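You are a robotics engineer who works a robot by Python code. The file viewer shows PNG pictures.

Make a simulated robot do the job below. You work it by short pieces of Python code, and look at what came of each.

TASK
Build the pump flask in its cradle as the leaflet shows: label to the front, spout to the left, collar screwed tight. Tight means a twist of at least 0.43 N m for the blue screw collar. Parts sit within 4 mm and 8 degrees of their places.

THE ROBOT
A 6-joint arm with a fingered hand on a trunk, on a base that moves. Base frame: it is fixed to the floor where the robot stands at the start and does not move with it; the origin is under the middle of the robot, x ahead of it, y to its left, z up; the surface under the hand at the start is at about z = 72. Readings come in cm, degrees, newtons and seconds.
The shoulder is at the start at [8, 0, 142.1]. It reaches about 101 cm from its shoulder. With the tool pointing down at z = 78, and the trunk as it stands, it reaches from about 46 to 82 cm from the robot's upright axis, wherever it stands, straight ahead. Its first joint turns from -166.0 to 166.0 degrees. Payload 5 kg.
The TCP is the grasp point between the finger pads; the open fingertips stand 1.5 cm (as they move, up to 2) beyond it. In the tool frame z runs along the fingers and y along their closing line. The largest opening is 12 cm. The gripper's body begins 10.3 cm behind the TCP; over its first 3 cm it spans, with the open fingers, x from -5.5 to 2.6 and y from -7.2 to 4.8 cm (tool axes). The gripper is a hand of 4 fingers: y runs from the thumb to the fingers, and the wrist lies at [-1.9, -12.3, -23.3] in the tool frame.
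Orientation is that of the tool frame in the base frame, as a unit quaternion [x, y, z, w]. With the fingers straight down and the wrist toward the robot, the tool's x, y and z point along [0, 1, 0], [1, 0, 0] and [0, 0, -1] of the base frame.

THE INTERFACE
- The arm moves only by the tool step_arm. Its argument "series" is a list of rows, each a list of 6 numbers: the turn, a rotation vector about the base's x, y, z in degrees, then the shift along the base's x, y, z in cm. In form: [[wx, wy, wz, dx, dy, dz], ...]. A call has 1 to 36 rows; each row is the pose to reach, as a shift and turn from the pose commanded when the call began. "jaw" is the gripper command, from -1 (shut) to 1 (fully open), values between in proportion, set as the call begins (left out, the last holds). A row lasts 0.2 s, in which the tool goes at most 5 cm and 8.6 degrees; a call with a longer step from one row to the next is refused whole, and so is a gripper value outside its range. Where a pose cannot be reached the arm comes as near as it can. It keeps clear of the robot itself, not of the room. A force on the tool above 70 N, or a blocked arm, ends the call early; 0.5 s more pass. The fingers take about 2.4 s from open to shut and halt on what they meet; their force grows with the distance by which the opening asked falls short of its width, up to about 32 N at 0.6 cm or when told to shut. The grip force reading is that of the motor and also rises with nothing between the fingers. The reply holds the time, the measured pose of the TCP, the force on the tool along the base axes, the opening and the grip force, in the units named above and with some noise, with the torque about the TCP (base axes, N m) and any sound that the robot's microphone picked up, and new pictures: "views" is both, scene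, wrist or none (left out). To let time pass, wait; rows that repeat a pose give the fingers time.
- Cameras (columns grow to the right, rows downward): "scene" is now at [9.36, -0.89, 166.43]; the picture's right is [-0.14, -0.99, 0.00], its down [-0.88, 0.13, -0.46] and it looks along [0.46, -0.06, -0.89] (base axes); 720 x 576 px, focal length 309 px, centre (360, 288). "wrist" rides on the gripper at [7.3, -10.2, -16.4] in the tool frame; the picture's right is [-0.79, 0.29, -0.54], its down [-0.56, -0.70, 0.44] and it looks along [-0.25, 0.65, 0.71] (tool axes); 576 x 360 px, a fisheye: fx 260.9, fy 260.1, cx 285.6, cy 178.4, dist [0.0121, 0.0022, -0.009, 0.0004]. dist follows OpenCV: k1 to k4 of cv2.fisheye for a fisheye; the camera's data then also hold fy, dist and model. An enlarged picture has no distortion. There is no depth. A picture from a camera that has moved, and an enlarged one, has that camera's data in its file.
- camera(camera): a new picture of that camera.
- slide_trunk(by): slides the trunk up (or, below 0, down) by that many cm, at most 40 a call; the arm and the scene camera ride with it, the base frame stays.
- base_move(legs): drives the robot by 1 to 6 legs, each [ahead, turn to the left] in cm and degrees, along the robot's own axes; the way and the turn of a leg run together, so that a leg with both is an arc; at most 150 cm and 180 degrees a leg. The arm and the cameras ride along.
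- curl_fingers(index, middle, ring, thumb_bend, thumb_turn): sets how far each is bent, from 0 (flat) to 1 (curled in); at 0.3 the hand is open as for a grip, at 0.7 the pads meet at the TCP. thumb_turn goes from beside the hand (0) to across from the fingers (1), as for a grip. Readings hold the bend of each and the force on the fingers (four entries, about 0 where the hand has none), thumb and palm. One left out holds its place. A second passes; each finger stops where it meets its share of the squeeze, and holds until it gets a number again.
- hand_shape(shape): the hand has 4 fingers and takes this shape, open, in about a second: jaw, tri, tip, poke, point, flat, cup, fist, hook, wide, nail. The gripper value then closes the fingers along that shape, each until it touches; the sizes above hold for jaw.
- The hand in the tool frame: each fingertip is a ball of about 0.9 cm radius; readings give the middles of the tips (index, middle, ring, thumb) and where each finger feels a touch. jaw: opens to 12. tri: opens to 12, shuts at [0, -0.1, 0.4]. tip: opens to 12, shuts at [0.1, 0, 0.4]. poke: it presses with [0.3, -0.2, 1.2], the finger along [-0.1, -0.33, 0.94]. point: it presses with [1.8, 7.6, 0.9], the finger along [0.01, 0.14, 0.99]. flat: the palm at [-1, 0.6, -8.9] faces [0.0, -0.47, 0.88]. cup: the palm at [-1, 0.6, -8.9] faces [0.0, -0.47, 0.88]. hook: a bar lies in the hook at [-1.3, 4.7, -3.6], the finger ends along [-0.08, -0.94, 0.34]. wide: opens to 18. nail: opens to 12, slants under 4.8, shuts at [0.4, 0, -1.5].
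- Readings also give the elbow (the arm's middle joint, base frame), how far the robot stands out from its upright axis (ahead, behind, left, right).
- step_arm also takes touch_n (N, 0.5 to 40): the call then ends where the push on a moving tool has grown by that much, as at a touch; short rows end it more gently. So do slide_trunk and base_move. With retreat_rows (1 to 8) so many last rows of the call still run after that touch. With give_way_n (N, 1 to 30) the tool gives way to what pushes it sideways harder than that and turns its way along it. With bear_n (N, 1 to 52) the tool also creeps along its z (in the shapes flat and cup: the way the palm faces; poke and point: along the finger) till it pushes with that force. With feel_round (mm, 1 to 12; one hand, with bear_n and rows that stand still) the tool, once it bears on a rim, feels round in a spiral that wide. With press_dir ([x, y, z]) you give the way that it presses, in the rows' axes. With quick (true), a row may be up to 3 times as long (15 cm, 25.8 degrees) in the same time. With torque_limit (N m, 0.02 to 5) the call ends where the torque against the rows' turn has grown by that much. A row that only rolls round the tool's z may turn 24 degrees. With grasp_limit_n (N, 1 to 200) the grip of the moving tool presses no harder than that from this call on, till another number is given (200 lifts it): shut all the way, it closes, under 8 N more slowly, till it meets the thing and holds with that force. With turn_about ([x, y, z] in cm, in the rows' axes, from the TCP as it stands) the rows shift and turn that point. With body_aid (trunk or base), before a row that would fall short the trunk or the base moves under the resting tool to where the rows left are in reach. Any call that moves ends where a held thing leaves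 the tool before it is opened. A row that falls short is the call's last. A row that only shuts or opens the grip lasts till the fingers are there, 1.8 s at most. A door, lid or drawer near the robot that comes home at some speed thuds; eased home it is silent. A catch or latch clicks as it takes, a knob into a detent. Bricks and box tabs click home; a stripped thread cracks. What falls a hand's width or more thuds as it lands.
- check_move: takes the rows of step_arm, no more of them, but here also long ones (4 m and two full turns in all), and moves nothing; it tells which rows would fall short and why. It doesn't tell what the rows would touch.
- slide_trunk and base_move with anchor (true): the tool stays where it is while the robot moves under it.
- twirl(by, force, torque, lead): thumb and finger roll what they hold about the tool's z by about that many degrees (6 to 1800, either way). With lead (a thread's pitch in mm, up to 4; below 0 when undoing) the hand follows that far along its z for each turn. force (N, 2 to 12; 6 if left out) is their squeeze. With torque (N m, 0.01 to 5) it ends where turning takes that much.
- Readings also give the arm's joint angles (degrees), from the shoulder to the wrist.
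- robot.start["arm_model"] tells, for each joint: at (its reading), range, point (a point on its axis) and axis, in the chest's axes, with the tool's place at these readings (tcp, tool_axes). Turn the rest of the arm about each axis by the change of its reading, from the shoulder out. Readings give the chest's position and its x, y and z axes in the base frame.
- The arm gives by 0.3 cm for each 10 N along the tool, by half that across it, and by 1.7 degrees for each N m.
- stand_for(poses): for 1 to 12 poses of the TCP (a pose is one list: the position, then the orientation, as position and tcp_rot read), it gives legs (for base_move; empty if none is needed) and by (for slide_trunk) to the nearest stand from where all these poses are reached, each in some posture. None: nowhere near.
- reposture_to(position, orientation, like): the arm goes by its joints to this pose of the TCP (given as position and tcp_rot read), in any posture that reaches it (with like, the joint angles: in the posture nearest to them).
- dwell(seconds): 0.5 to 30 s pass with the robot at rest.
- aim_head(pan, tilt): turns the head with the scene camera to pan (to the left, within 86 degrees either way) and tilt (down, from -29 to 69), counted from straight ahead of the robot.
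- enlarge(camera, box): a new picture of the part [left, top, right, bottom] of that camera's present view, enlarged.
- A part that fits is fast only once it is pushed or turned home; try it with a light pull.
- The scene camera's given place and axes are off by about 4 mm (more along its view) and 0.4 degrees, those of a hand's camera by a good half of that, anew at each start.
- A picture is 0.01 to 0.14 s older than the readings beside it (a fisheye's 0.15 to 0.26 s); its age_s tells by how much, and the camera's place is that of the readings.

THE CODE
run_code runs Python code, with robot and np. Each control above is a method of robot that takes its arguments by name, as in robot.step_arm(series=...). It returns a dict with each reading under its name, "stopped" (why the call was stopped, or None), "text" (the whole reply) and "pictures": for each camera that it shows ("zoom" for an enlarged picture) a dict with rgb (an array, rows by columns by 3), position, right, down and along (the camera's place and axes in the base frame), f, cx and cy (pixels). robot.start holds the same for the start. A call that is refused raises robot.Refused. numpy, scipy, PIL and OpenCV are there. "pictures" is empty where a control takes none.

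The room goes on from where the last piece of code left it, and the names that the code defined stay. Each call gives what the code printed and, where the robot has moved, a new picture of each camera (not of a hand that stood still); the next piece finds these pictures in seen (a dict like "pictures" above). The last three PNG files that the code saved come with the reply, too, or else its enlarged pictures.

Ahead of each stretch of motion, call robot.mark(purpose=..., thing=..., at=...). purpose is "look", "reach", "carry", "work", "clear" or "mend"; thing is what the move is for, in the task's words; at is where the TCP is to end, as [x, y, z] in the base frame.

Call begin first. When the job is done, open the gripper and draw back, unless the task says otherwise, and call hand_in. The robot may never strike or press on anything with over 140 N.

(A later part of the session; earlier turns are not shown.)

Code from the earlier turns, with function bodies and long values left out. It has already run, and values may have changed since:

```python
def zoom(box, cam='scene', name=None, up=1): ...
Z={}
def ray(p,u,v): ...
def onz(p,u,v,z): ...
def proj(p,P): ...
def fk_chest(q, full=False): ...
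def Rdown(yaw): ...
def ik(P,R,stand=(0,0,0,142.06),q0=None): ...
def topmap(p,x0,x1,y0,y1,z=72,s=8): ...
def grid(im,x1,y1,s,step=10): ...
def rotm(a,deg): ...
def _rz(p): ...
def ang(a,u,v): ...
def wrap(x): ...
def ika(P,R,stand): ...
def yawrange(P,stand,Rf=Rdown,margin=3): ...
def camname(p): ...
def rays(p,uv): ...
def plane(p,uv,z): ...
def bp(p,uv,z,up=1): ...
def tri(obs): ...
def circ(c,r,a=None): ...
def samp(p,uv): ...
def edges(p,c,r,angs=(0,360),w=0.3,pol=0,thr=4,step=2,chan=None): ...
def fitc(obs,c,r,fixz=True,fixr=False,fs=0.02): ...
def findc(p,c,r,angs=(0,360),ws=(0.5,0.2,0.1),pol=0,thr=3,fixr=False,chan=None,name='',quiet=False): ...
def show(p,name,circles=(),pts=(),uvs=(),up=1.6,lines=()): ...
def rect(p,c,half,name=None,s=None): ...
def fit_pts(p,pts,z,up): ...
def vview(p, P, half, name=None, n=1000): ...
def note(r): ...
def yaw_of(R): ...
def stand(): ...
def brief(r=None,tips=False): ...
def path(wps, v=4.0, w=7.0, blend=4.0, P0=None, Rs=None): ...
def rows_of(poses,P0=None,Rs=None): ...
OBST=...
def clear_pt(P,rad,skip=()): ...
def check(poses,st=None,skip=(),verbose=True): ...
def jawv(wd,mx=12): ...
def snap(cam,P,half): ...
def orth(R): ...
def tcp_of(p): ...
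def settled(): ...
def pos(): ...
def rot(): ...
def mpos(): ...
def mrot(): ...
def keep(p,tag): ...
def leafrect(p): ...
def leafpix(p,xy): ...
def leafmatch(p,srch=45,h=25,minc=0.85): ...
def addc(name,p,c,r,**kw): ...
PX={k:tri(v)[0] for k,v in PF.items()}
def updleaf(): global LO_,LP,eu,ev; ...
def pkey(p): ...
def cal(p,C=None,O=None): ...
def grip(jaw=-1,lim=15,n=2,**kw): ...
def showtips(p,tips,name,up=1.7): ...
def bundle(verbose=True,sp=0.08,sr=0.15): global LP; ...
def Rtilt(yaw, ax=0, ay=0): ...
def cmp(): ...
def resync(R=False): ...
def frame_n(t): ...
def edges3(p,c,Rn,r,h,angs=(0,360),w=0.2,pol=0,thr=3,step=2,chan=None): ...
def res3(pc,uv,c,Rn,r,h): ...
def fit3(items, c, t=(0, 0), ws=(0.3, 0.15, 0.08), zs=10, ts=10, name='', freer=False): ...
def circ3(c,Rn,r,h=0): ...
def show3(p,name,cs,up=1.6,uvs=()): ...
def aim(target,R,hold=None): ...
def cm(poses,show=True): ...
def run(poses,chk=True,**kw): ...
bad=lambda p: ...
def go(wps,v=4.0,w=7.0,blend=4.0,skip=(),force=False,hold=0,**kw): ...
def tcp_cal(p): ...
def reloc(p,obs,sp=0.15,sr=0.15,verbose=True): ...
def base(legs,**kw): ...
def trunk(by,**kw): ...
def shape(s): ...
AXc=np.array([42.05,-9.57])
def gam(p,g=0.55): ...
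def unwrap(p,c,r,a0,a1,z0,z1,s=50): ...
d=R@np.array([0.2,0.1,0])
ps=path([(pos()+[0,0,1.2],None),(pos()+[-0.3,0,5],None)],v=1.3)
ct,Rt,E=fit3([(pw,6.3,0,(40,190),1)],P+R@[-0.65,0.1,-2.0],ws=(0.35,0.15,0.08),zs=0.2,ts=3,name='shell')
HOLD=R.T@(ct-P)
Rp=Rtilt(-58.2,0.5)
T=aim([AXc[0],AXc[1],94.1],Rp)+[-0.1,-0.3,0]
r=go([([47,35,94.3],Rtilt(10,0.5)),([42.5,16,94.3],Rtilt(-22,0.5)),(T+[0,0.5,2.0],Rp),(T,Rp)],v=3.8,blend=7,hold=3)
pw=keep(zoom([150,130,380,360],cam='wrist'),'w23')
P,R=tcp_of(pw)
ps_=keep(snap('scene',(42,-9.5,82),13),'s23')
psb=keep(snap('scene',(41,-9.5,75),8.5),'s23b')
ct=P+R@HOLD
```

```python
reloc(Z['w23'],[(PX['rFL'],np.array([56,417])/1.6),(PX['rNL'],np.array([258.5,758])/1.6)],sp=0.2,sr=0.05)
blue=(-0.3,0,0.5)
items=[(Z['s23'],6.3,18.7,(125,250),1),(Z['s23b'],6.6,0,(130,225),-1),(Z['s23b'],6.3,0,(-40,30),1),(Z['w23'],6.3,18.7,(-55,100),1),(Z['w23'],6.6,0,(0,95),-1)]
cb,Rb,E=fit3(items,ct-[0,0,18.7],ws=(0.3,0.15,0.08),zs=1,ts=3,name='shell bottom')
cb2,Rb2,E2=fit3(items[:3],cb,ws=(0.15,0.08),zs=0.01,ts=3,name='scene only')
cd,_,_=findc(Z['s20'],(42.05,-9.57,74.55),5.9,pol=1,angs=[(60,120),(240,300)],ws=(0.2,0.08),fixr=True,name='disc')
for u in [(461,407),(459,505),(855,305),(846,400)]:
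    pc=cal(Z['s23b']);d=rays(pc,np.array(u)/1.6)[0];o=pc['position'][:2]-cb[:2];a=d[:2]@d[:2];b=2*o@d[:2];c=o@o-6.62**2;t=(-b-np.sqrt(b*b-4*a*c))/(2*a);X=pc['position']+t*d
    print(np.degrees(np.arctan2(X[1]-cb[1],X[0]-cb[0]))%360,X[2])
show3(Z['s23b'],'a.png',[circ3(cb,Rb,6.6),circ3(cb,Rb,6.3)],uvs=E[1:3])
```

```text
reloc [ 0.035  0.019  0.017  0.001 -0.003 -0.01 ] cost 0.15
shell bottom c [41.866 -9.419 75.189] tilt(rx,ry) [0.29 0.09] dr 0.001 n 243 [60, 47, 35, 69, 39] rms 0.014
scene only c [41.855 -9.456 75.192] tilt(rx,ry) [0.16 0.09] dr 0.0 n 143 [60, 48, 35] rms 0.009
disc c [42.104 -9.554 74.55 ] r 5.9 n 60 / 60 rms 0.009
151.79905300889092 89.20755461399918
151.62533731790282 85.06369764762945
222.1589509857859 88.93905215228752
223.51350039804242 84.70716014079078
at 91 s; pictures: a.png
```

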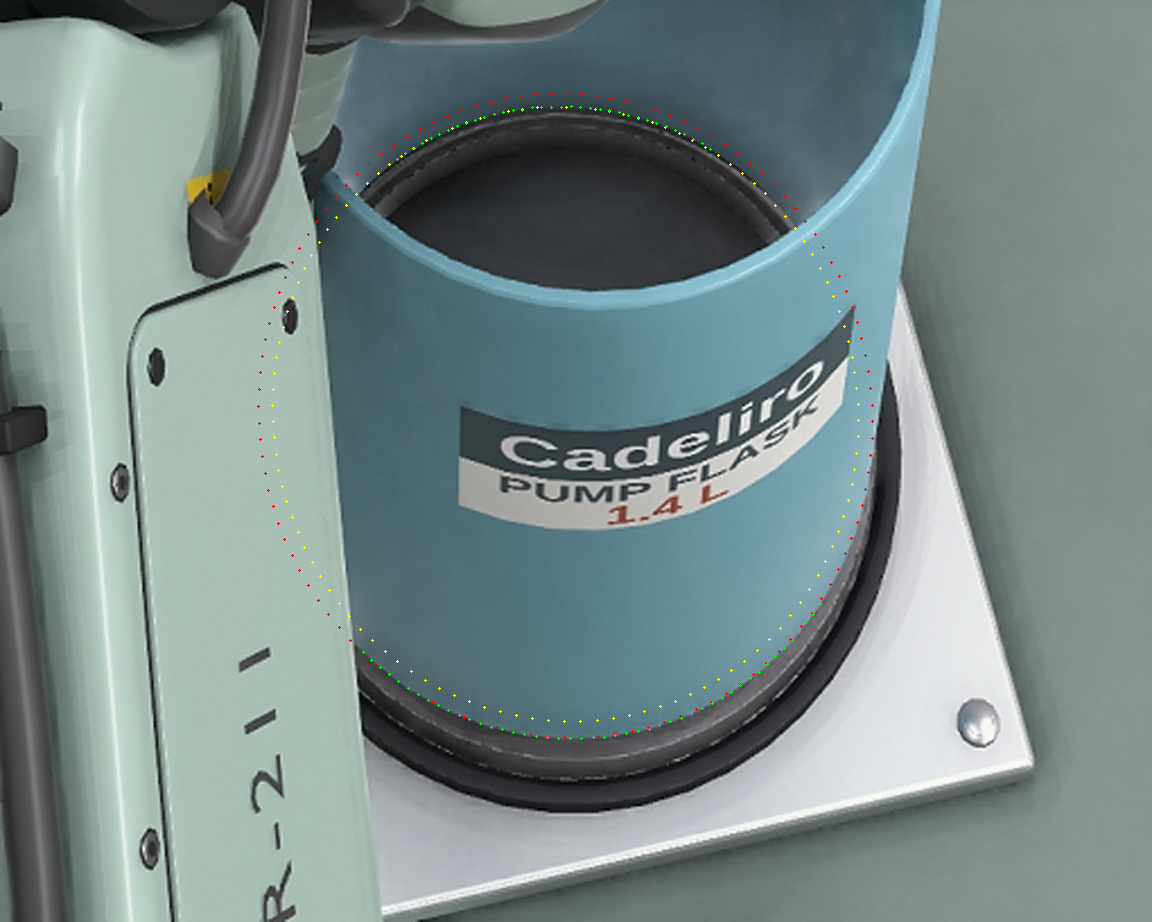

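```python
def adj(d,dyaw=0,pivot=None,dR=None):
    Rz=rotm([0,0,1],dyaw) if dR is None else dR;P0=pos();pv=P0 if pivot is None else np.array(pivot,float)
    return pv+Rz@(P0-pv)+np.array(d,float),Rz@rot()
resync()
P1,R1=adj([0.23,-0.12,-0.2],-3.4,[cb[0],cb[1],92])
r=run(path([(P1,R1)],v=0.3,w=2));brief(r)
r=go([(P1+[0,0,-2.0],R1)],v=0.25,touch_n=5);brief(r,True);cmp()
r=note(robot.dwell(seconds=0.5));brief(r)
keep(snap('scene',(42,-9.5,82),13),'s24');keep(snap('scene',(41,-9.5,75),8.5),'s24b')
items=[(Z['s24'],6.3,18.7,(125,250),1),(Z['s24b'],6.6,0,(130,225),-1)]
cb,Rb,E=fit3(items,(42.09,-9.56,settled()[0][2]-17.0),ws=(0.3,0.15,0.08),zs=0.2,ts=3,name='shell bottom')
show3(Z['s24b'],'a.png',[circ3(cb,Rb,6.6)])
```

```text
t92.3 p[42.69, -9.19, 92.09] yaw-61.6 zax[-0.1 -0.6] F[0.0, 0.5, -3.2] T[0.0, -0.03, 0.02] w12.84 gf10.3 ff[7.2, 5.7, 0.4, 0.0, 14.4, 0.1] stop=None
   > touch: [[0.83, 6.53, -1.87], [-1.4, 6.54, 0.41], [-3.16, 6.2, 0.13], [0.03, -6.35, -1.54]]
   > joints allow a turn about the tool's z of: [30.0, -130.0]
n 10 joint margin (np.float64(15.1), 8, [-2.0, -0.0, 0.0, 117.0, -33.0, -97.0, 53.0]) arm clear (np.float64(24.5), 9, 'palm', 'table') open-finger clear (np.float64(15.8), 9, 'spout')
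t94.2 p[42.59, -9.22, 90.92] yaw-61.8 zax[-0.1 -0.4] F[0.3, -0.1, -1.9] T[0.1, 0.07, 0.0] w12.85 gf9.9 ff[7.6, 6.3, 1.2, 0.0, 16.6, 0.0] stop=stopped in row 7: the force on the tool changed by as much as was asked; the commanded pose now lies on the row's line, as far along as the tool got
   > touch: [[0.86, 6.44, -1.74], [-1.28, 6.57, 0.47], [-3.26, 6.12, -0.02], [-0.09, -6.44, -1.64]]
   > joints allow a turn about the tool's z of: [30.0, -130.0]
   > heard: snap
   > stopped in row 7: the force on the tool changed by as much as was asked; the commanded pose now lies on the row's line, as far along as the tool got
t94.2 p[42.59, -9.22, 90.92] yaw-61.8 zax[-0.1 -0.4] F[0.3, -0.1, -1.9] T[0.1, 0.07, 0.0] w12.85 gf9.9 ff[7.6, 6.3, 1.2, 0.0, 16.6, 0.0] stop=stopped in row 7: the force on the tool changed by as much as was asked; the commanded pose now lies on the row's line, as far along as the tool got
   tips [[0.8, 7.51, -0.01], [-1.37, 7.31, 0.45], [-3.5, 6.83, 0.01], [0.01, -7.13, -0.02]] bend [0.28, 0.28, 0.31, 0.37, 0.97]
   > touch: [[0.86, 6.44, -1.74], [-1.28, 6.57, 0.47], [-3.26, 6.12, -0.02], [-0.09, -6.44, -1.64]]
   > joints allow a turn about the tool's z of: [30.0, -130.0]
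   > heard: snap
   > stopped in row 7: the force on the tool changed by as much as was asked; the commanded pose now lies on the row's line, as far along as the tool got
cmd [42.55 -9.04 90.89] read-cmd [ 0.04 -0.18  0.03] cam-cmd [0. 0. 0.] fk-cmd [ 0.09 -0.2  -0.11] rot cam-cmd [0. 0. 0.] rot read-cmd [-0.02  0.02 -0.02] [-9.14, -0.06, 141.95] [-8.79, -0.02, 0.1]
t94.7 p[42.79, -9.18, 90.87] yaw-61.8 zax[-0.2 -0.3] F[0.1, 1.0, -2.4] T[0.18, 0.12, -0.01] w12.85 gf9.7 ff[7.6, 6.1, 1.1, 0.0, 17.2, 0.0] stop=None
   > mean force: [-0.13, 0.99, -2.02]
   > touch: [[0.8, 6.52, -1.78], [-1.3, 6.63, 0.46], [-3.19, 6.11, -0.03], [-0.01, -6.42, -1.64]]
shell bottom c [41.819 -9.574 73.957] tilt(rx,ry) [0.42 0.71] dr 0.0 n 109 [63, 47] rms 0.008
at 95 s; pictures: scene, wrist, a.png
```

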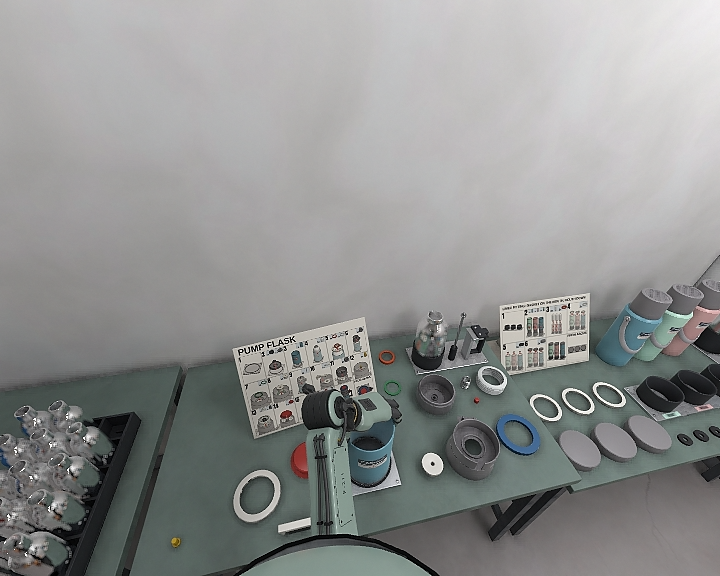

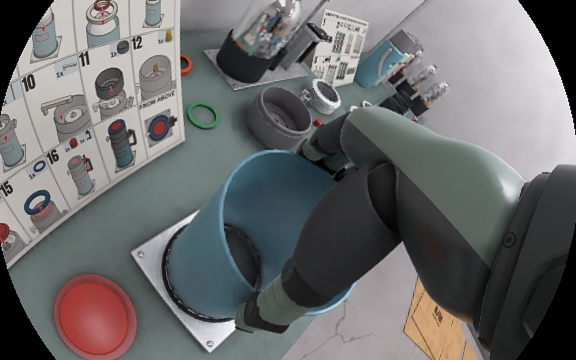

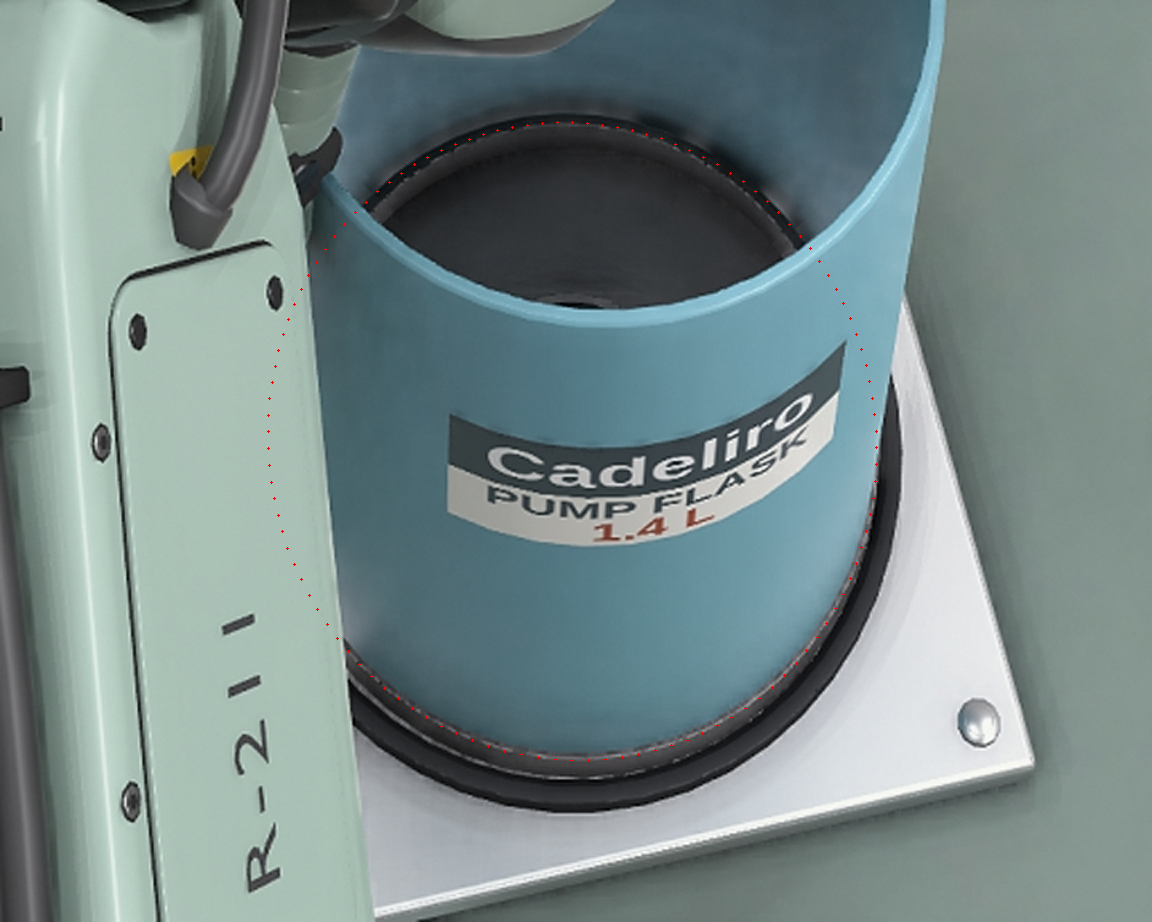

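```python
robot.mark(purpose='work',thing='blue shell',at=(pos()+[0,0,-0.4]).tolist())
r=go([(pos()+[0,0,-1.2],None)],v=0.2,touch_n=14);brief(r,True)
r=note(robot.dwell(seconds=0.5));brief(r);cmp()
keep(snap('scene',(42,-9.5,82),13),'s25');keep(snap('scene',(41,-9.5,75),8.5),'s25b')
items=[(Z['s25'],6.3,18.7,(125,250),1)]
cb,Rb,E=fit3(items,(42.09,-9.56,73.55),ws=(0.3,0.15,0.08),zs=0.01,ts=0.01,name='shell top')
show3(Z['s25b'],'a.png',[circ((42.09,-9.56,73.55),6.6)])
```

```text
n 9 joint margin (np.float64(15.3), 7, [-2.0, -0.0, 0.0, 117.0, -33.0, -97.0, 53.0]) arm clear (np.float64(24.2), 8, 'palm', 'table') open-finger clear (np.float64(15.7), 8, 'spout')
t96.7 p[42.81, -9.15, 90.83] yaw-61.8 zax[-0.1 -0.5] F[0.3, 2.1, 1.0] T[0.12, 0.08, 0.0] w12.86 gf10.5 ff[7.5, 6.0, 0.9, 0.1, 17.8, 0.1] stop=stopped in row 7: the force on the tool changed by as much as was asked; the commanded pose now lies on the row's line, as far along as the tool got
   > touch: [[0.86, 6.53, -1.77], [-1.32, 6.61, 0.34], [-3.19, 6.15, -0.01], [0.05, -6.43, -1.59]]
   > joints allow a turn about the tool's z of: [30.0, -130.0]
   > stopped in row 7: the force on the tool changed by as much as was asked; the commanded pose now lies on the row's line, as far along as the tool got
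t96.7 p[42.81, -9.15, 90.83] yaw-61.8 zax[-0.1 -0.5] F[0.3, 2.1, 1.0] T[0.12, 0.08, 0.0] w12.86 gf10.5 ff[7.5, 6.0, 0.9, 0.1, 17.8, 0.1] stop=stopped in row 7: the force on the tool changed by as much as was asked; the commanded pose now lies on the row's line, as far along as the tool got
   tips [[0.8, 7.51, -0.01], [-1.36, 7.22, 0.34], [-3.5, 6.83, 0.01], [0.07, -7.35, -0.01]] bend [0.28, 0.28, 0.31, 0.37, 0.97]
   > touch: [[0.86, 6.53, -1.77], [-1.32, 6.61, 0.34], [-3.19, 6.15, -0.01], [0.05, -6.43, -1.59]]
   > joints allow a turn about the tool's z of: [30.0, -130.0]
   > stopped in row 7: the force on the tool changed by as much as was asked; the commanded pose now lies on the row's line, as far along as the tool got
t97.2 p[42.82, -9.16, 90.83] yaw-61.8 zax[-0.1 -0.4] F[0.0, 2.5, 2.2] T[0.1, 0.05, 0.01] w12.86 gf9.6 ff[7.5, 6.0, 0.9, 0.0, 18.1, 0.0] stop=None
   > mean force: [-0.32, 2.56, 2.33]
   > touch: [[0.84, 6.55, -1.8], [-1.37, 6.56, 0.38], [-3.16, 6.16, -0.05], [0.03, -6.38, -1.59]]
cmd [42.56 -9.16 90.95] read-cmd [ 0.26 -0.   -0.12] cam-cmd [0.01 0.   0.  ] fk-cmd [ 0.14  0.05 -0.13] rot cam-cmd [0.   0.03 0.01] rot read-cmd [ 0.01  0.04 -0.06] [-9.1, 0.12, 142.04] [-8.79, -0.02, 0.1]
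shell top c [42.284 -9.726 73.55 ] tilt(rx,ry) [-0.  0.] dr 0.0 n 62 [63] rms 0.01
at 97 s; pictures: scene, wrist, a.png
```

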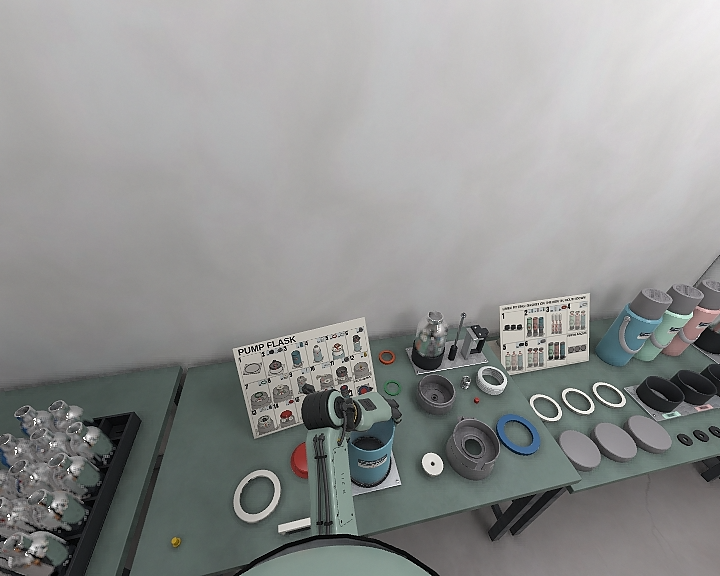

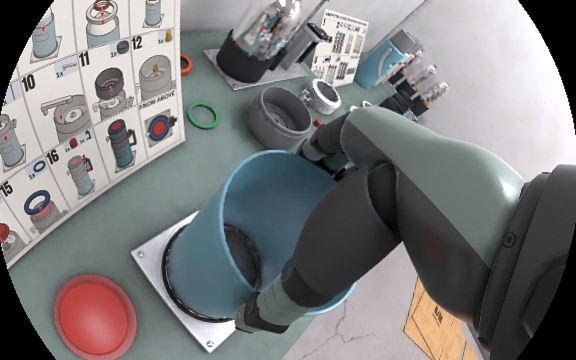

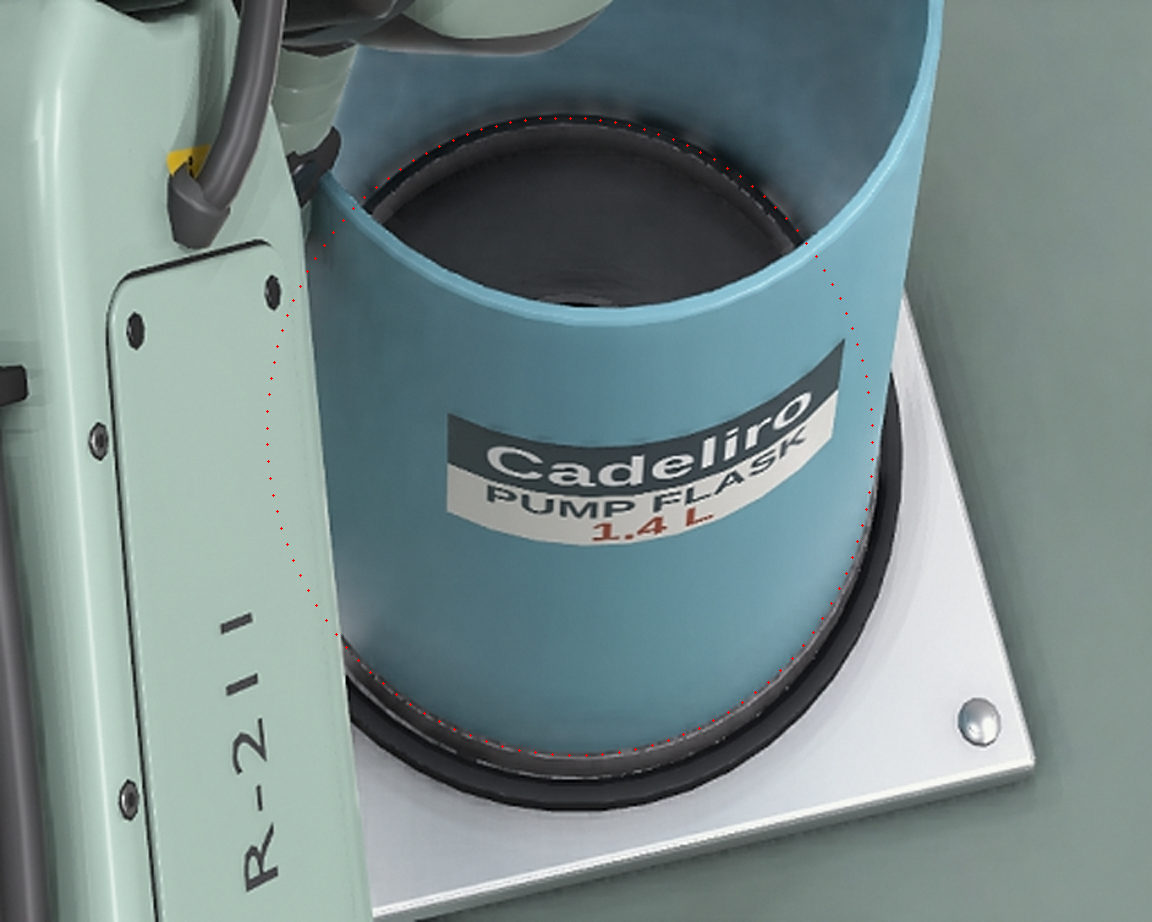

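```python
P0=pos()
r=run([(P0+[-0.1,0.1,0.2],rot()),(P0+[-0.15,0.15,0.4],rot())]+[(P0+[-0.15,0.15,0.4],rot())]*4);brief(r)
keep(snap('scene',(41,-9.5,75),8.5),'s26b');show3(Z['s26b'],'a.png',[circ((42.09,-9.56,73.55),6.6)])
r=go([(pos()+[0,0,-0.9],None)],v=0.2,touch_n=5);brief(r)
```

```text
t98.4 p[42.53, -9.13, 91.02] yaw-61.6 zax[ 0.  -0.5] F[0.7, -0.1, -2.6] T[0.07, -0.04, 0.0] w12.86 gf10.0 ff[7.7, 6.5, 1.0, 0.0, 16.0, 0.0] stop=None
   > mean force: [0.07, -0.01, -3.01]
   > touch: [[0.84, 6.52, -1.85], [-1.28, 6.57, 0.3], [-3.19, 6.1, 0.0], [-0.04, -6.44, -1.57]]
   > joints allow a turn about the tool's z of: [30.0, -130.0]
n 7 joint margin (np.float64(15.4), 6, [-2.0, -0.0, 0.0, 118.0, -33.0, -97.0, 53.0]) arm clear (np.float64(25.0), 6, 'palm', 'table') open-finger clear (np.float64(16.2), 5, 'spout')
t100.0 p[42.62, -9.09, 90.77] yaw-61.6 zax[-0.1 -0.5] F[-0.4, -0.6, -1.0] T[0.04, -0.04, 0.0] w12.86 gf10.1 ff[7.7, 6.6, 1.1, 0.0, 15.9, 0.0] stop=stopped in row 5: the force on the tool changed by as much as was asked; the commanded pose now lies on the row's line, as far along as the tool got
   > touch: [[0.82, 6.51, -1.78], [-1.27, 6.59, 0.44], [-3.19, 6.05, 0.03], [0.04, -6.41, -1.62]]
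   > joints allow a turn about the tool's z of: [30.0, -130.0]
   > stopped in row 5: the force on the tool changed by as much as was asked; the commanded pose now lies on the row's line, as far along as the tool got
t100.0 p[42.62, -9.09, 90.77] yaw-61.6 zax[-0.1 -0.5] F[-0.4, -0.6, -1.0] T[0.04, -0.04, 0.0] w12.86 gf10.1 ff[7.7, 6.6, 1.1, 0.0, 15.9, 0.0] stop=stopped in row 5: the force on the tool changed by as much as was asked; the commanded pose now lies on the row's line, as far along as the tool got
   > touch: [[0.82, 6.51, -1.78], [-1.27, 6.59, 0.44], [-3.19, 6.05, 0.03], [0.04, -6.41, -1.62]]
   > joints allow a turn about the tool's z of: [30.0, -130.0]
   > stopped in row 5: the force on the tool changed by as much as was asked; the commanded pose now lies on the row's line, as far along as the tool got
at 100 s; pictures: scene, wrist, a.png
```

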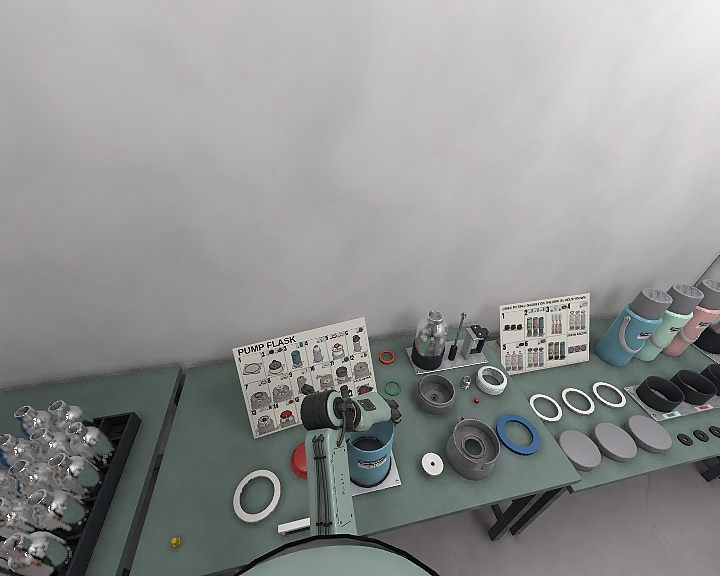

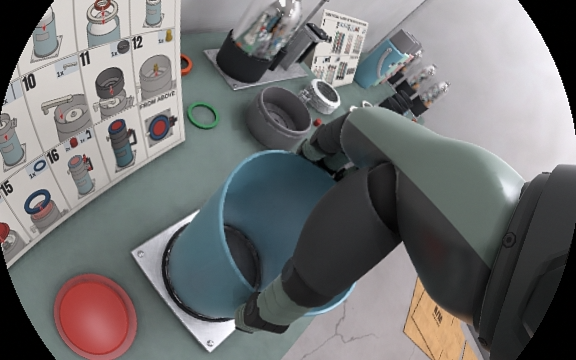

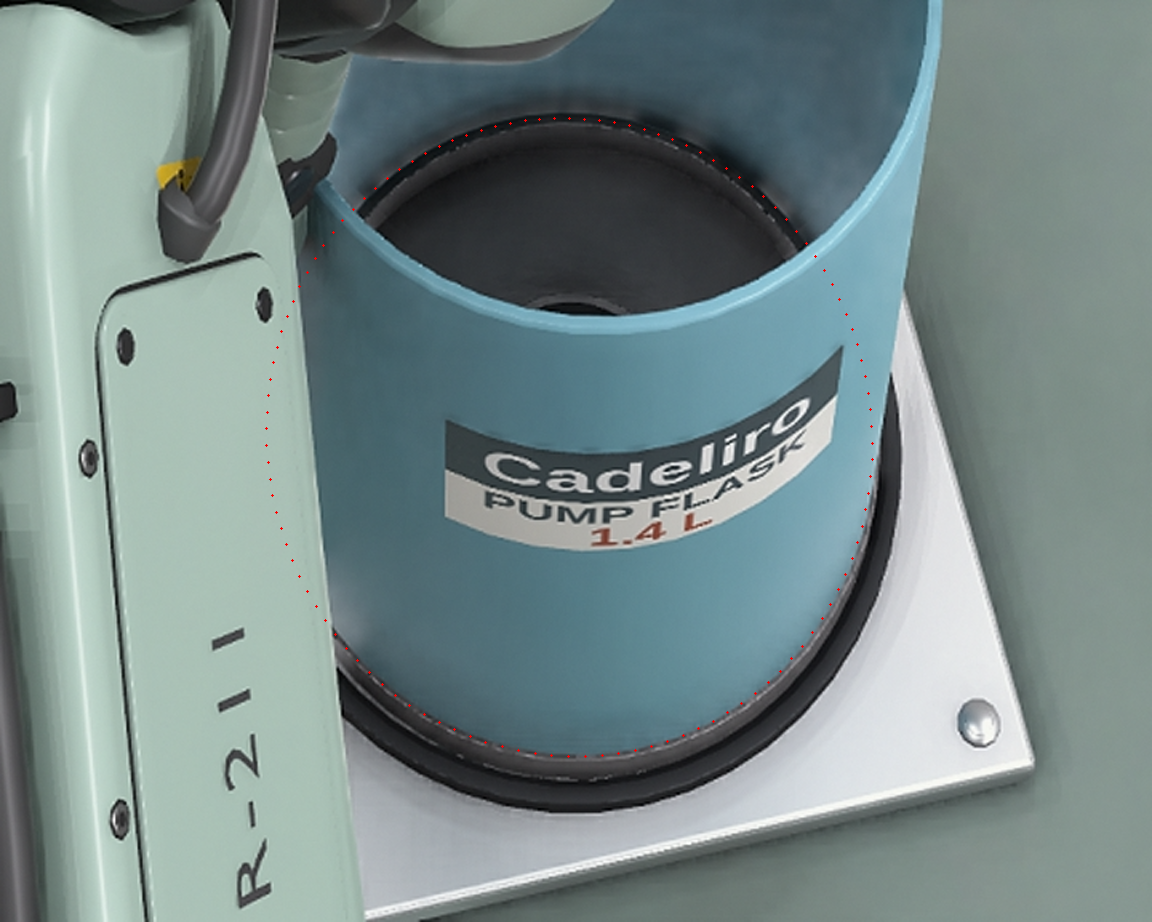

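```python
robot.mark(purpose='clear',thing='blue shell',at=(pos()+[0,0,6]).tolist())
r=run([(pos(),rot())],jaw=jawv(15.2,18));brief(r)
r=go([(pos()+[0,0,6],Rdown(-58))],v=3,hold=3);cmp()
OBST['stack']=('cyl',42.1,-9.55,6.7,92.4)
keep(snap('scene',(42,-9.5,84),12),'s27')
cT,_,_=findc(Z['s27'],(42.1,-9.56,92.3),6.3,pol=1,angs=(120,260),ws=(0.3,0.1),fixr=True,name='shell top')
keep(snap('wrist',(42,-9.5,88),10),'w27');keep(snap('wrist',(42,-9.5,74),12),'w27b')
cT2,Rt,E=fit3([(Z['w27'],6.3,0,(-60,120),1)],cT,ws=(0.35,0.15,0.08),zs=0.3,ts=0.2,name='shell top wrist')
keep(snap('wrist',(77,-39,82),13),'linerW');keep(snap('scene',(77,-40,83),13),'linerS')
show(Z['w27'],'a.png',[(cT2,6.3)]);show(Z['linerW'],'b.png');show(Z['linerS'],'c.png')
```

```text
t101.3 p[42.54, -9.2, 90.72] yaw-61.6 zax[ 0.  -0.5] F[0.4, -0.2, -0.5] T[-0.03, 0.02, 0.02] w15.16 gf0.1 ff[0.0, 0.1, 0.0, 0.1, 0.0, 0.1] stop=None
   > mean force: [0.3, 0.13, -0.3]
   > joints allow a turn about the tool's z of: [30.0, -130.0]
n 3 joint margin (np.float64(9.8), 2, [-1.0, 3.0, 0.0, 126.0, -32.0, -105.0, 43.0]) arm clear (np.float64(25.0), 2, 'fore', 'spout') open-finger clear (np.float64(17.6), 0, 'shoulder')
t102.6 p[42.49, -9.21, 96.89] yaw-58.1 zax[ 0.4 -0.1] F[0.3, 0.2, -0.1] T[-0.03, -0.04, 0.0] w15.14 gf0.1 ff[0.1, 0.0, 0.0, 0.1, 0.0, 0.1] stop=None
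   > mean force: [-0.05, -0.12, 0.0]
   > joints allow a turn about the tool's z of: [20.0, -110.0]
cmd [42.35 -8.93 96.9 ] read-cmd [ 0.14 -0.28 -0.01] cam-cmd [-0.03 -0.19 -0.02] fk-cmd [ 0.12 -0.27  0.02] rot cam-cmd [-0.2  -0.36 -0.01] rot read-cmd [-0.13 -0.39 -0.06] [-9.08, 0.03, 142.15] [-8.79, -0.02, 0.1]
shell top c [42.196 -9.645 92.3  ] r 6.3 n 69 / 70 rms 0.012
shell top wrist c [42.033 -9.638 92.59 ] tilt(rx,ry) [-0.04  0.01] dr 0.0 n 90 [90] rms 0.008
at 103 s; pictures: scene, wrist, a.png, b.png, c.png
```

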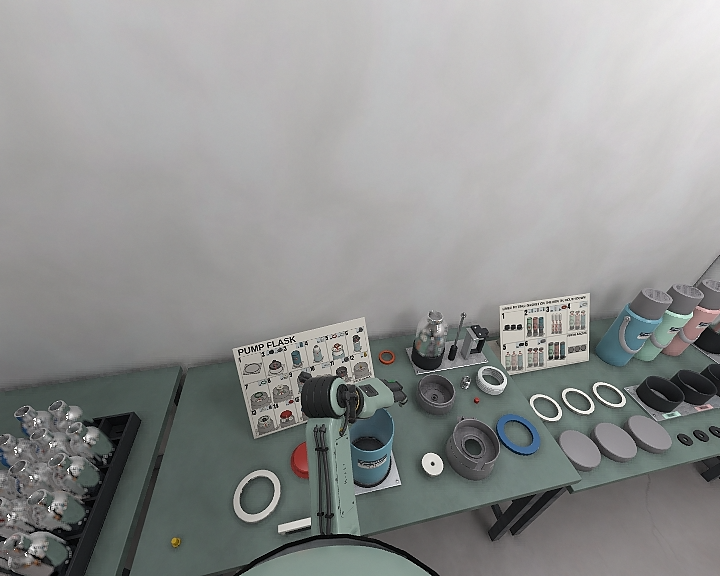

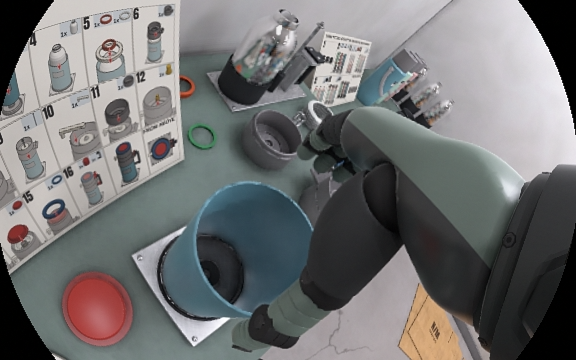

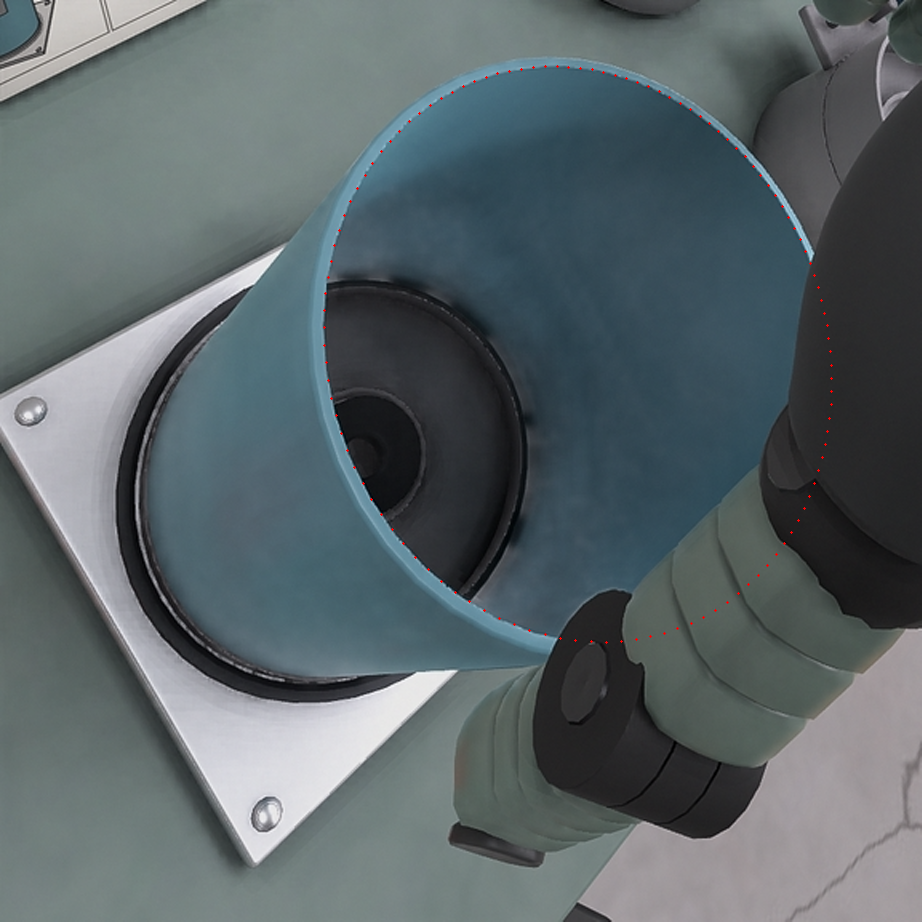

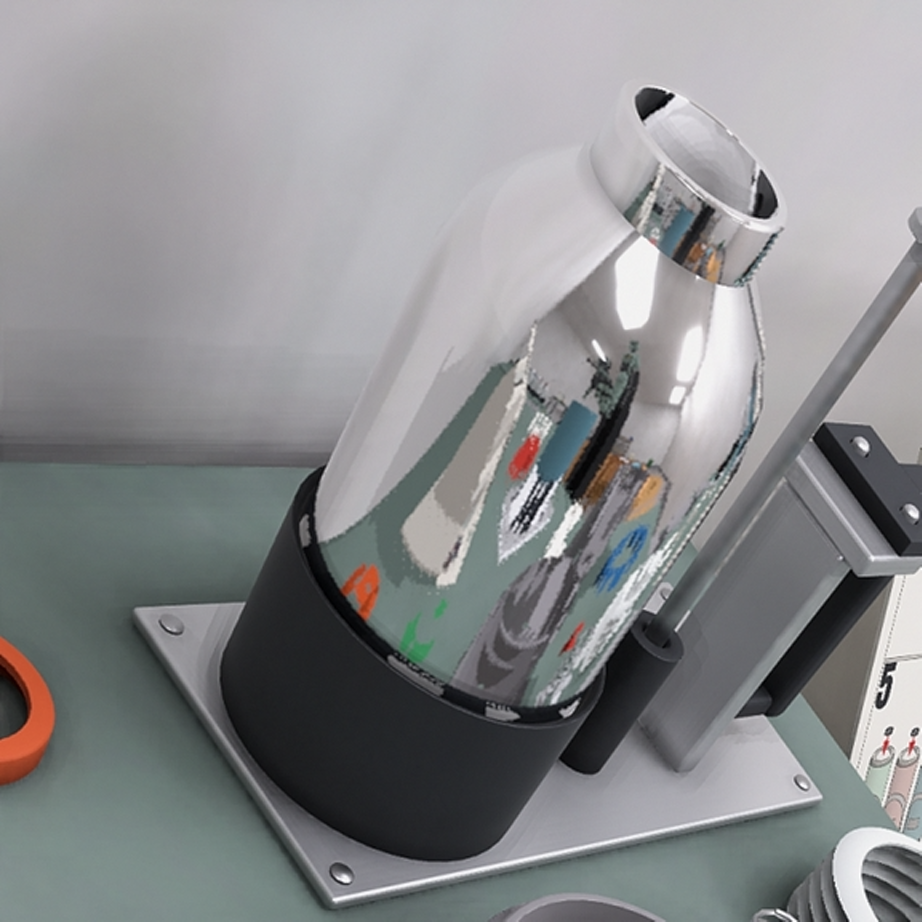

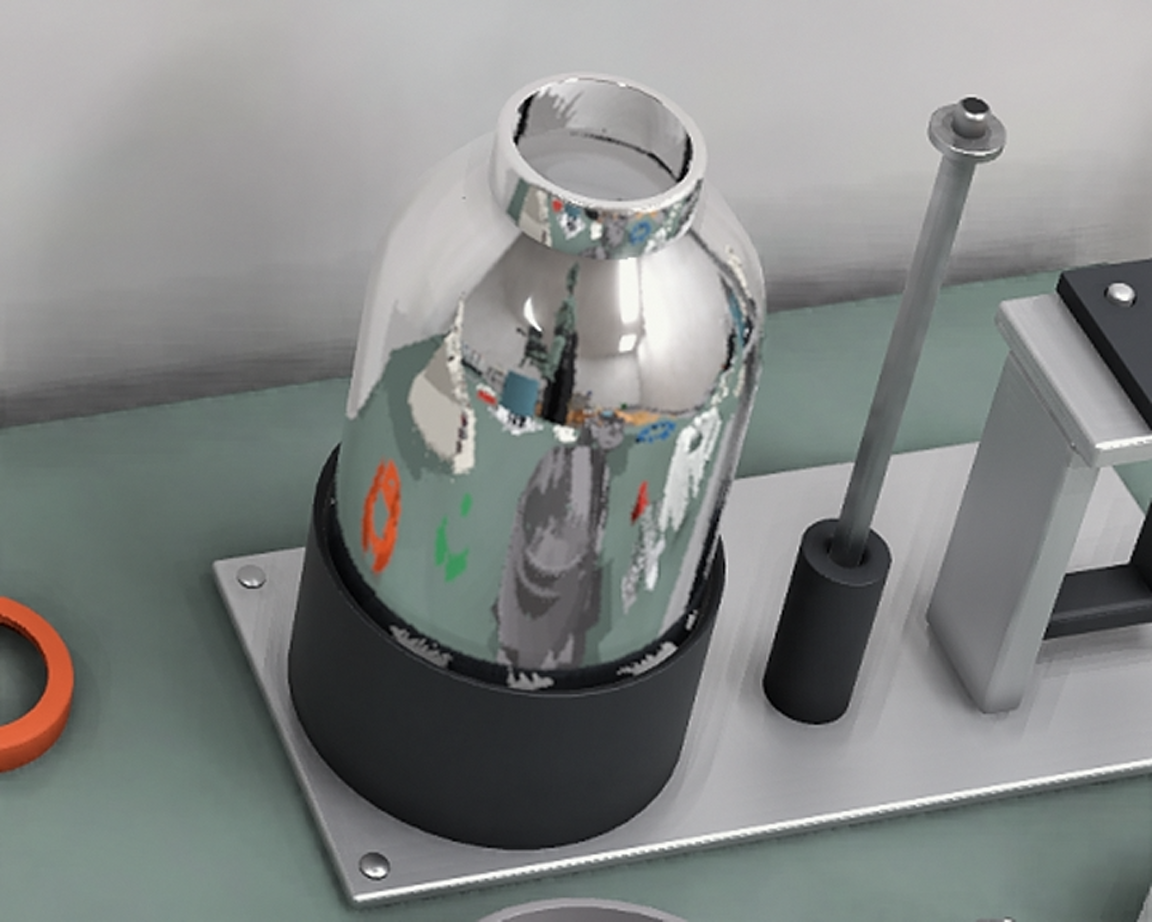

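```python
reloc(Z['w27'],[(PX['rFL'],np.array([30.5,411])/1.6),(PX['rNL'],np.array([266,814])/1.6)],sp=0.2,sr=0.05)
keep(snap('wrist',(77,-54,86),12),'handW');keep(snap('scene',(77,-56,84),12),'handS');keep(snap('wrist',(66,-33,74),14),'upW')
print('holder rivet1',tri([(Z['linerW'],np.array([172,624])/1.6),(Z['linerS'],np.array([251,576])/1.6)]))
print('holder rivet2',tri([(Z['linerW'],np.array([342,873])/1.6),(Z['linerS'],np.array([373,865])/1.6)]))
print('liner mouth',tri([(Z['linerW'],np.array([706,154])/1.6),(Z['linerS'],np.array([603,139])/1.6)]))
show(Z['handW'],'a.png');show(Z['handS'],'b.png');show(Z['upW'],'c.png')
```

```text
reloc [ 0.034  0.007  0.027  0.    -0.001  0.004] cost 0.05
holder rivet1 (array([ 82.37429995, -33.05986538,  72.31253348]), [0.025, 0.025])
holder rivet2 (array([ 71.11571231, -33.70970569,  72.44921097]), [0.02, 0.02])
liner mouth (array([ 77.28977697, -39.11312541,  95.08487294]), [0.012, 0.012])
at 103 s; pictures: a.png, b.png, c.png
```

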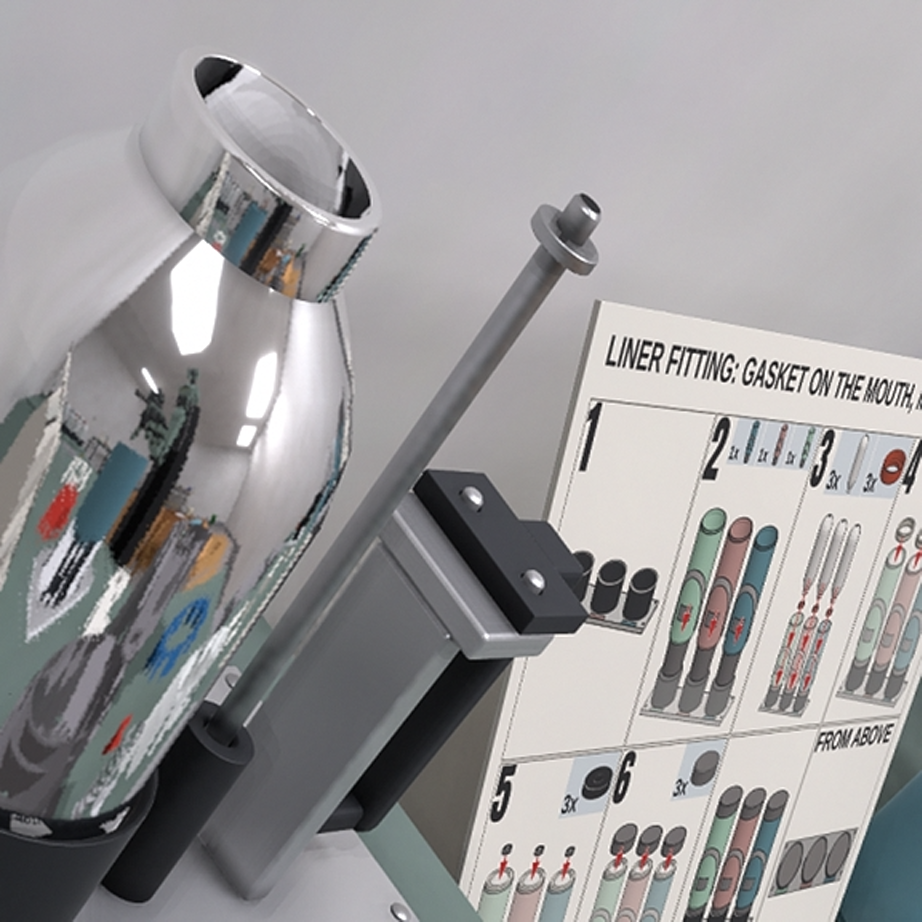

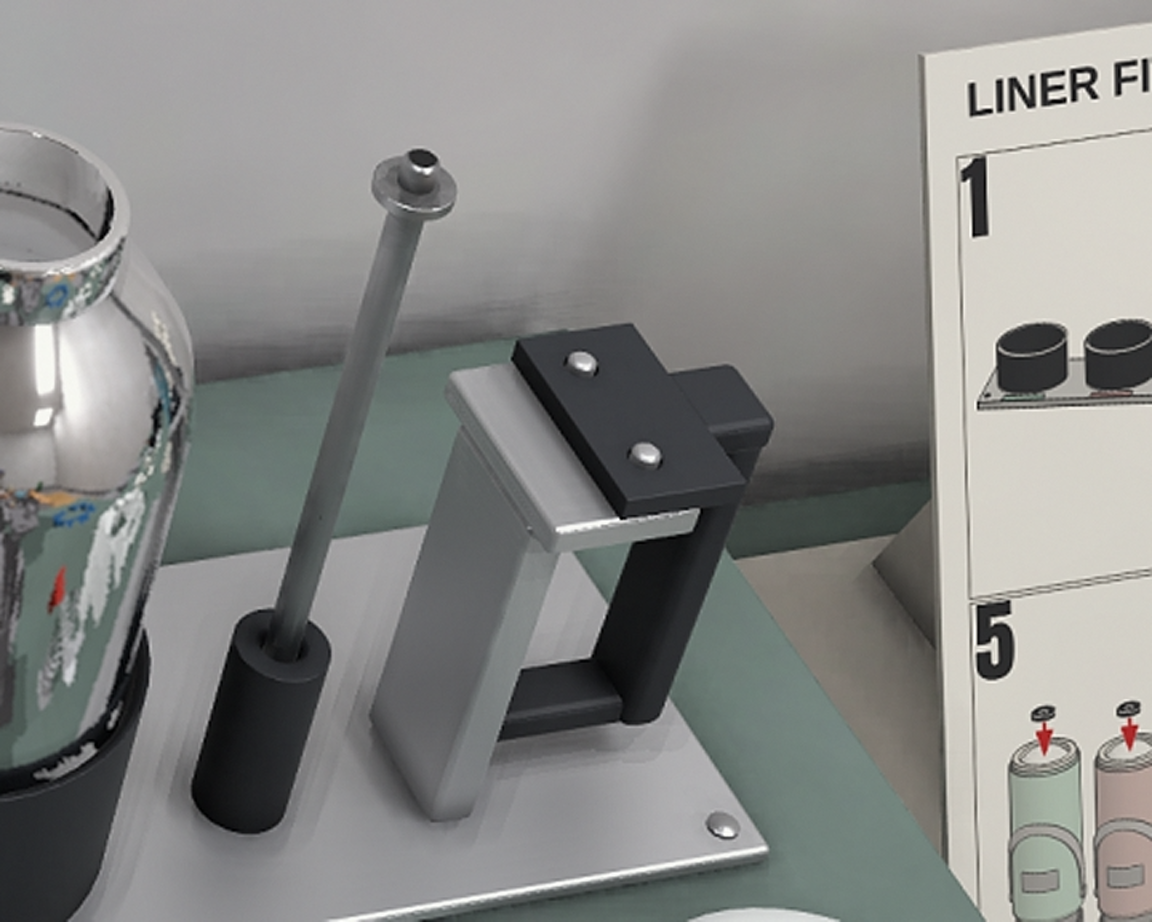

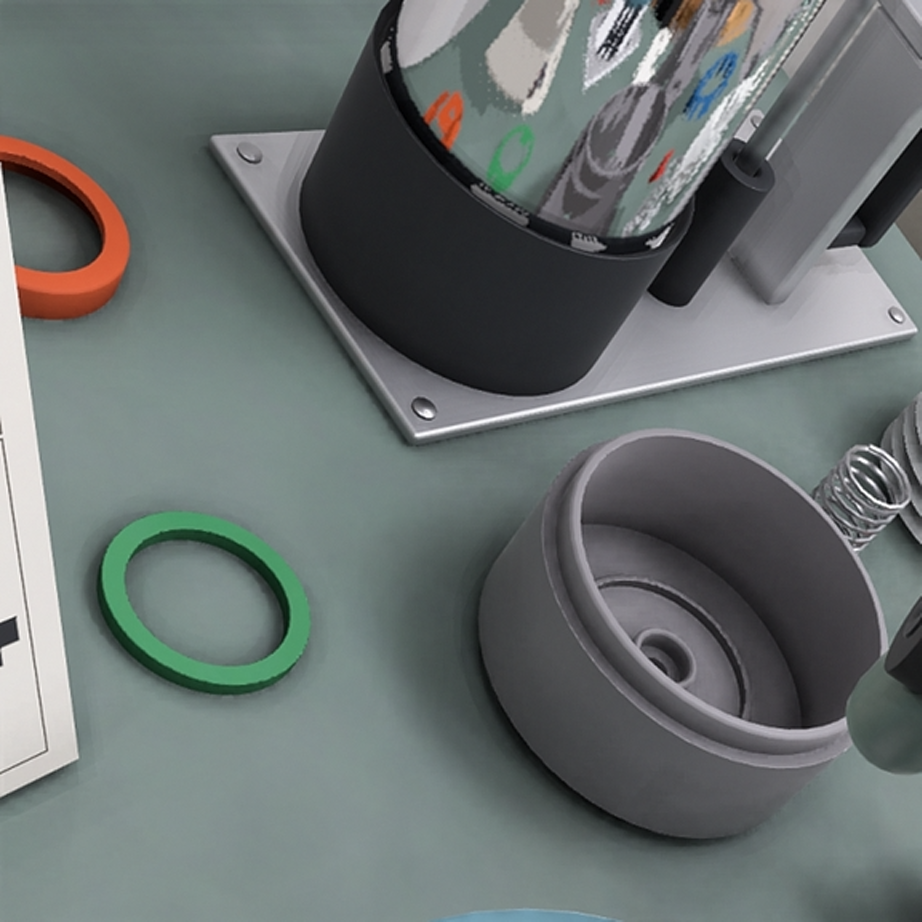

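```python
u=1.6
A=lambda *a: np.array(a,float)/u
print('tube top',tri([(Z['handW'],A(589,205)),(Z['handS'],A(422,158))]))
print('tube flange',tri([(Z['handW'],A(568,236)),(Z['handS'],A(415,183))]))
print('tube holder top',tri([(Z['handW'],A(221,733)),(Z['handS'],A(281,645))]))
print('pin far',tri([(Z['handW'],A(472,497)),(Z['handS'],A(582,362))]),'pin near',tri([(Z['handW'],A(534,580)),(Z['handS'],A(646,454))]))
for n,a,b in [('far-left',(428,470),(518,341)),('near-left',(534,617),(626,501)),('near-right',(589,616),(748,486))]: print('handle plate',n,tri([(Z['handW'],A(*a)),(Z['handS'],A(*b))]))
print('leaflet2 TL',tri([(Z['handW'],A(600,300)),(Z['handS'],A(925,55))]))
print('neck outer',fit_pts(Z['linerS'],[(497,135),(590,72),(706,155),(615,208)],95.08,u),'inner',fit_pts(Z['linerS'],[(513,130),(590,78),(693,155),(610,200)],95.08,u))
for z in (92.5,93): print('neck base',z,fit_pts(Z['linerS'],[(493,178),(530,238),(600,259),(670,243),(698,205)],z,u))
print('cup bottom',fit_pts(Z['linerS'],[(290,680),(350,785),(530,848),(640,812),(680,745)],72.4,u))
for z in (77,78): print('cup top',z,fit_pts(Z['linerS'],[(315,510),(370,620),(560,690),(680,655),(724,570)],z,u))
conv=vview(Z['linerW'],[77.2,-39.1,84],13,'a.png')
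keep(snap('scene',(66,-28,74),12),'upS');keep(snap('scene',(60,-53,74),11),'belS');keep(snap('scene',(40,-38,76),13),'shS')
cG,Rn,E=fit3([(Z['upW'],2.4,0,(0,360),(0,1,0)),(Z['rings'],2.4,0,(0,360),(0,1,0))],bp(Z['rings'],[(273,580)],72.5,u)[0],ws=(0.25,0.12,0.06),freer=True,ts=0.01,name='green inner')
cU,Rn,E=fit3([(Z['upW'],5.7,0,(0,360),1),(Z['rings'],5.7,0,(0,360),1)],tri([(Z['upW'],A(722,585)),(Z['rings'],A(736,614))])[0],ws=(0.3,0.12,0.06),freer=True,ts=0.01,name='upper inner')
show(Z['belS'],'b.png');show(Z['shS'],'c.png')
```

```text
tube top (array([ 75.80732007, -48.75759534,  96.47824898]), [0.036, 0.036])
tube flange (array([ 75.79706528, -48.76281833,  95.63930307]), [0.043, 0.043])
tube holder top (array([ 75.66909962, -48.68580266,  78.67981056]), [0.056, 0.056])
pin far (array([ 78.02308555, -56.48661423,  86.1588712 ]), [0.029, 0.029]) pin near (array([ 74.58874882, -56.683771  ,  86.19267995]), [0.025, 0.025])
handle plate far-left (array([ 79.07489686, -55.16720157,  86.08152665]), [0.024, 0.024])
handle plate near-left (array([ 73.19548253, -55.53202322,  86.04641354]), [0.035, 0.035])
handle plate near-right (array([ 73.41363212, -58.98221156,  85.9596585 ]), [0.011, 0.011])
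leaflet2 TL (array([ 86.57914858, -70.1126015 ,  88.05845411]), [0.022, 0.022])
neck outer (array([ 77.32974842, -39.05543327,  95.08      ]), np.float64(2.7512060892343713)) inner (array([ 77.34643909, -39.11988986,  95.08      ]), np.float64(2.417222342827037))
neck base 92.5 (array([ 78.01327055, -39.49337993,  92.5       ]), np.float64(2.7858773954369678))
neck base 93 (array([ 77.52017411, -39.24562285,  93.        ]), np.float64(2.7678118895609645))
cup bottom (array([ 77.05267392, -38.99131338,  72.4       ]), np.float64(5.939859208482876))
cup top 77 (array([ 79.20330405, -40.05356102,  77.        ]), np.float64(6.122689355599349))
cup top 78 (array([ 78.36932728, -39.63493576,  78.        ]), np.float64(6.0565730858332465))
vview px/cm 38.46 angle from vertical 61.8 dist 61.7
green inner c [ 65.732 -22.663  72.287] tilt(rx,ry) [0. 0.] dr 0.009 n 360 [180, 180] rms 0.01
upper inner c [ 59.459 -36.291  78.111] tilt(rx,ry) [0. 0.] dr -0.1 n 344 [165, 180] rms 0.011
at 103 s; pictures: a.png, b.png, c.png
```

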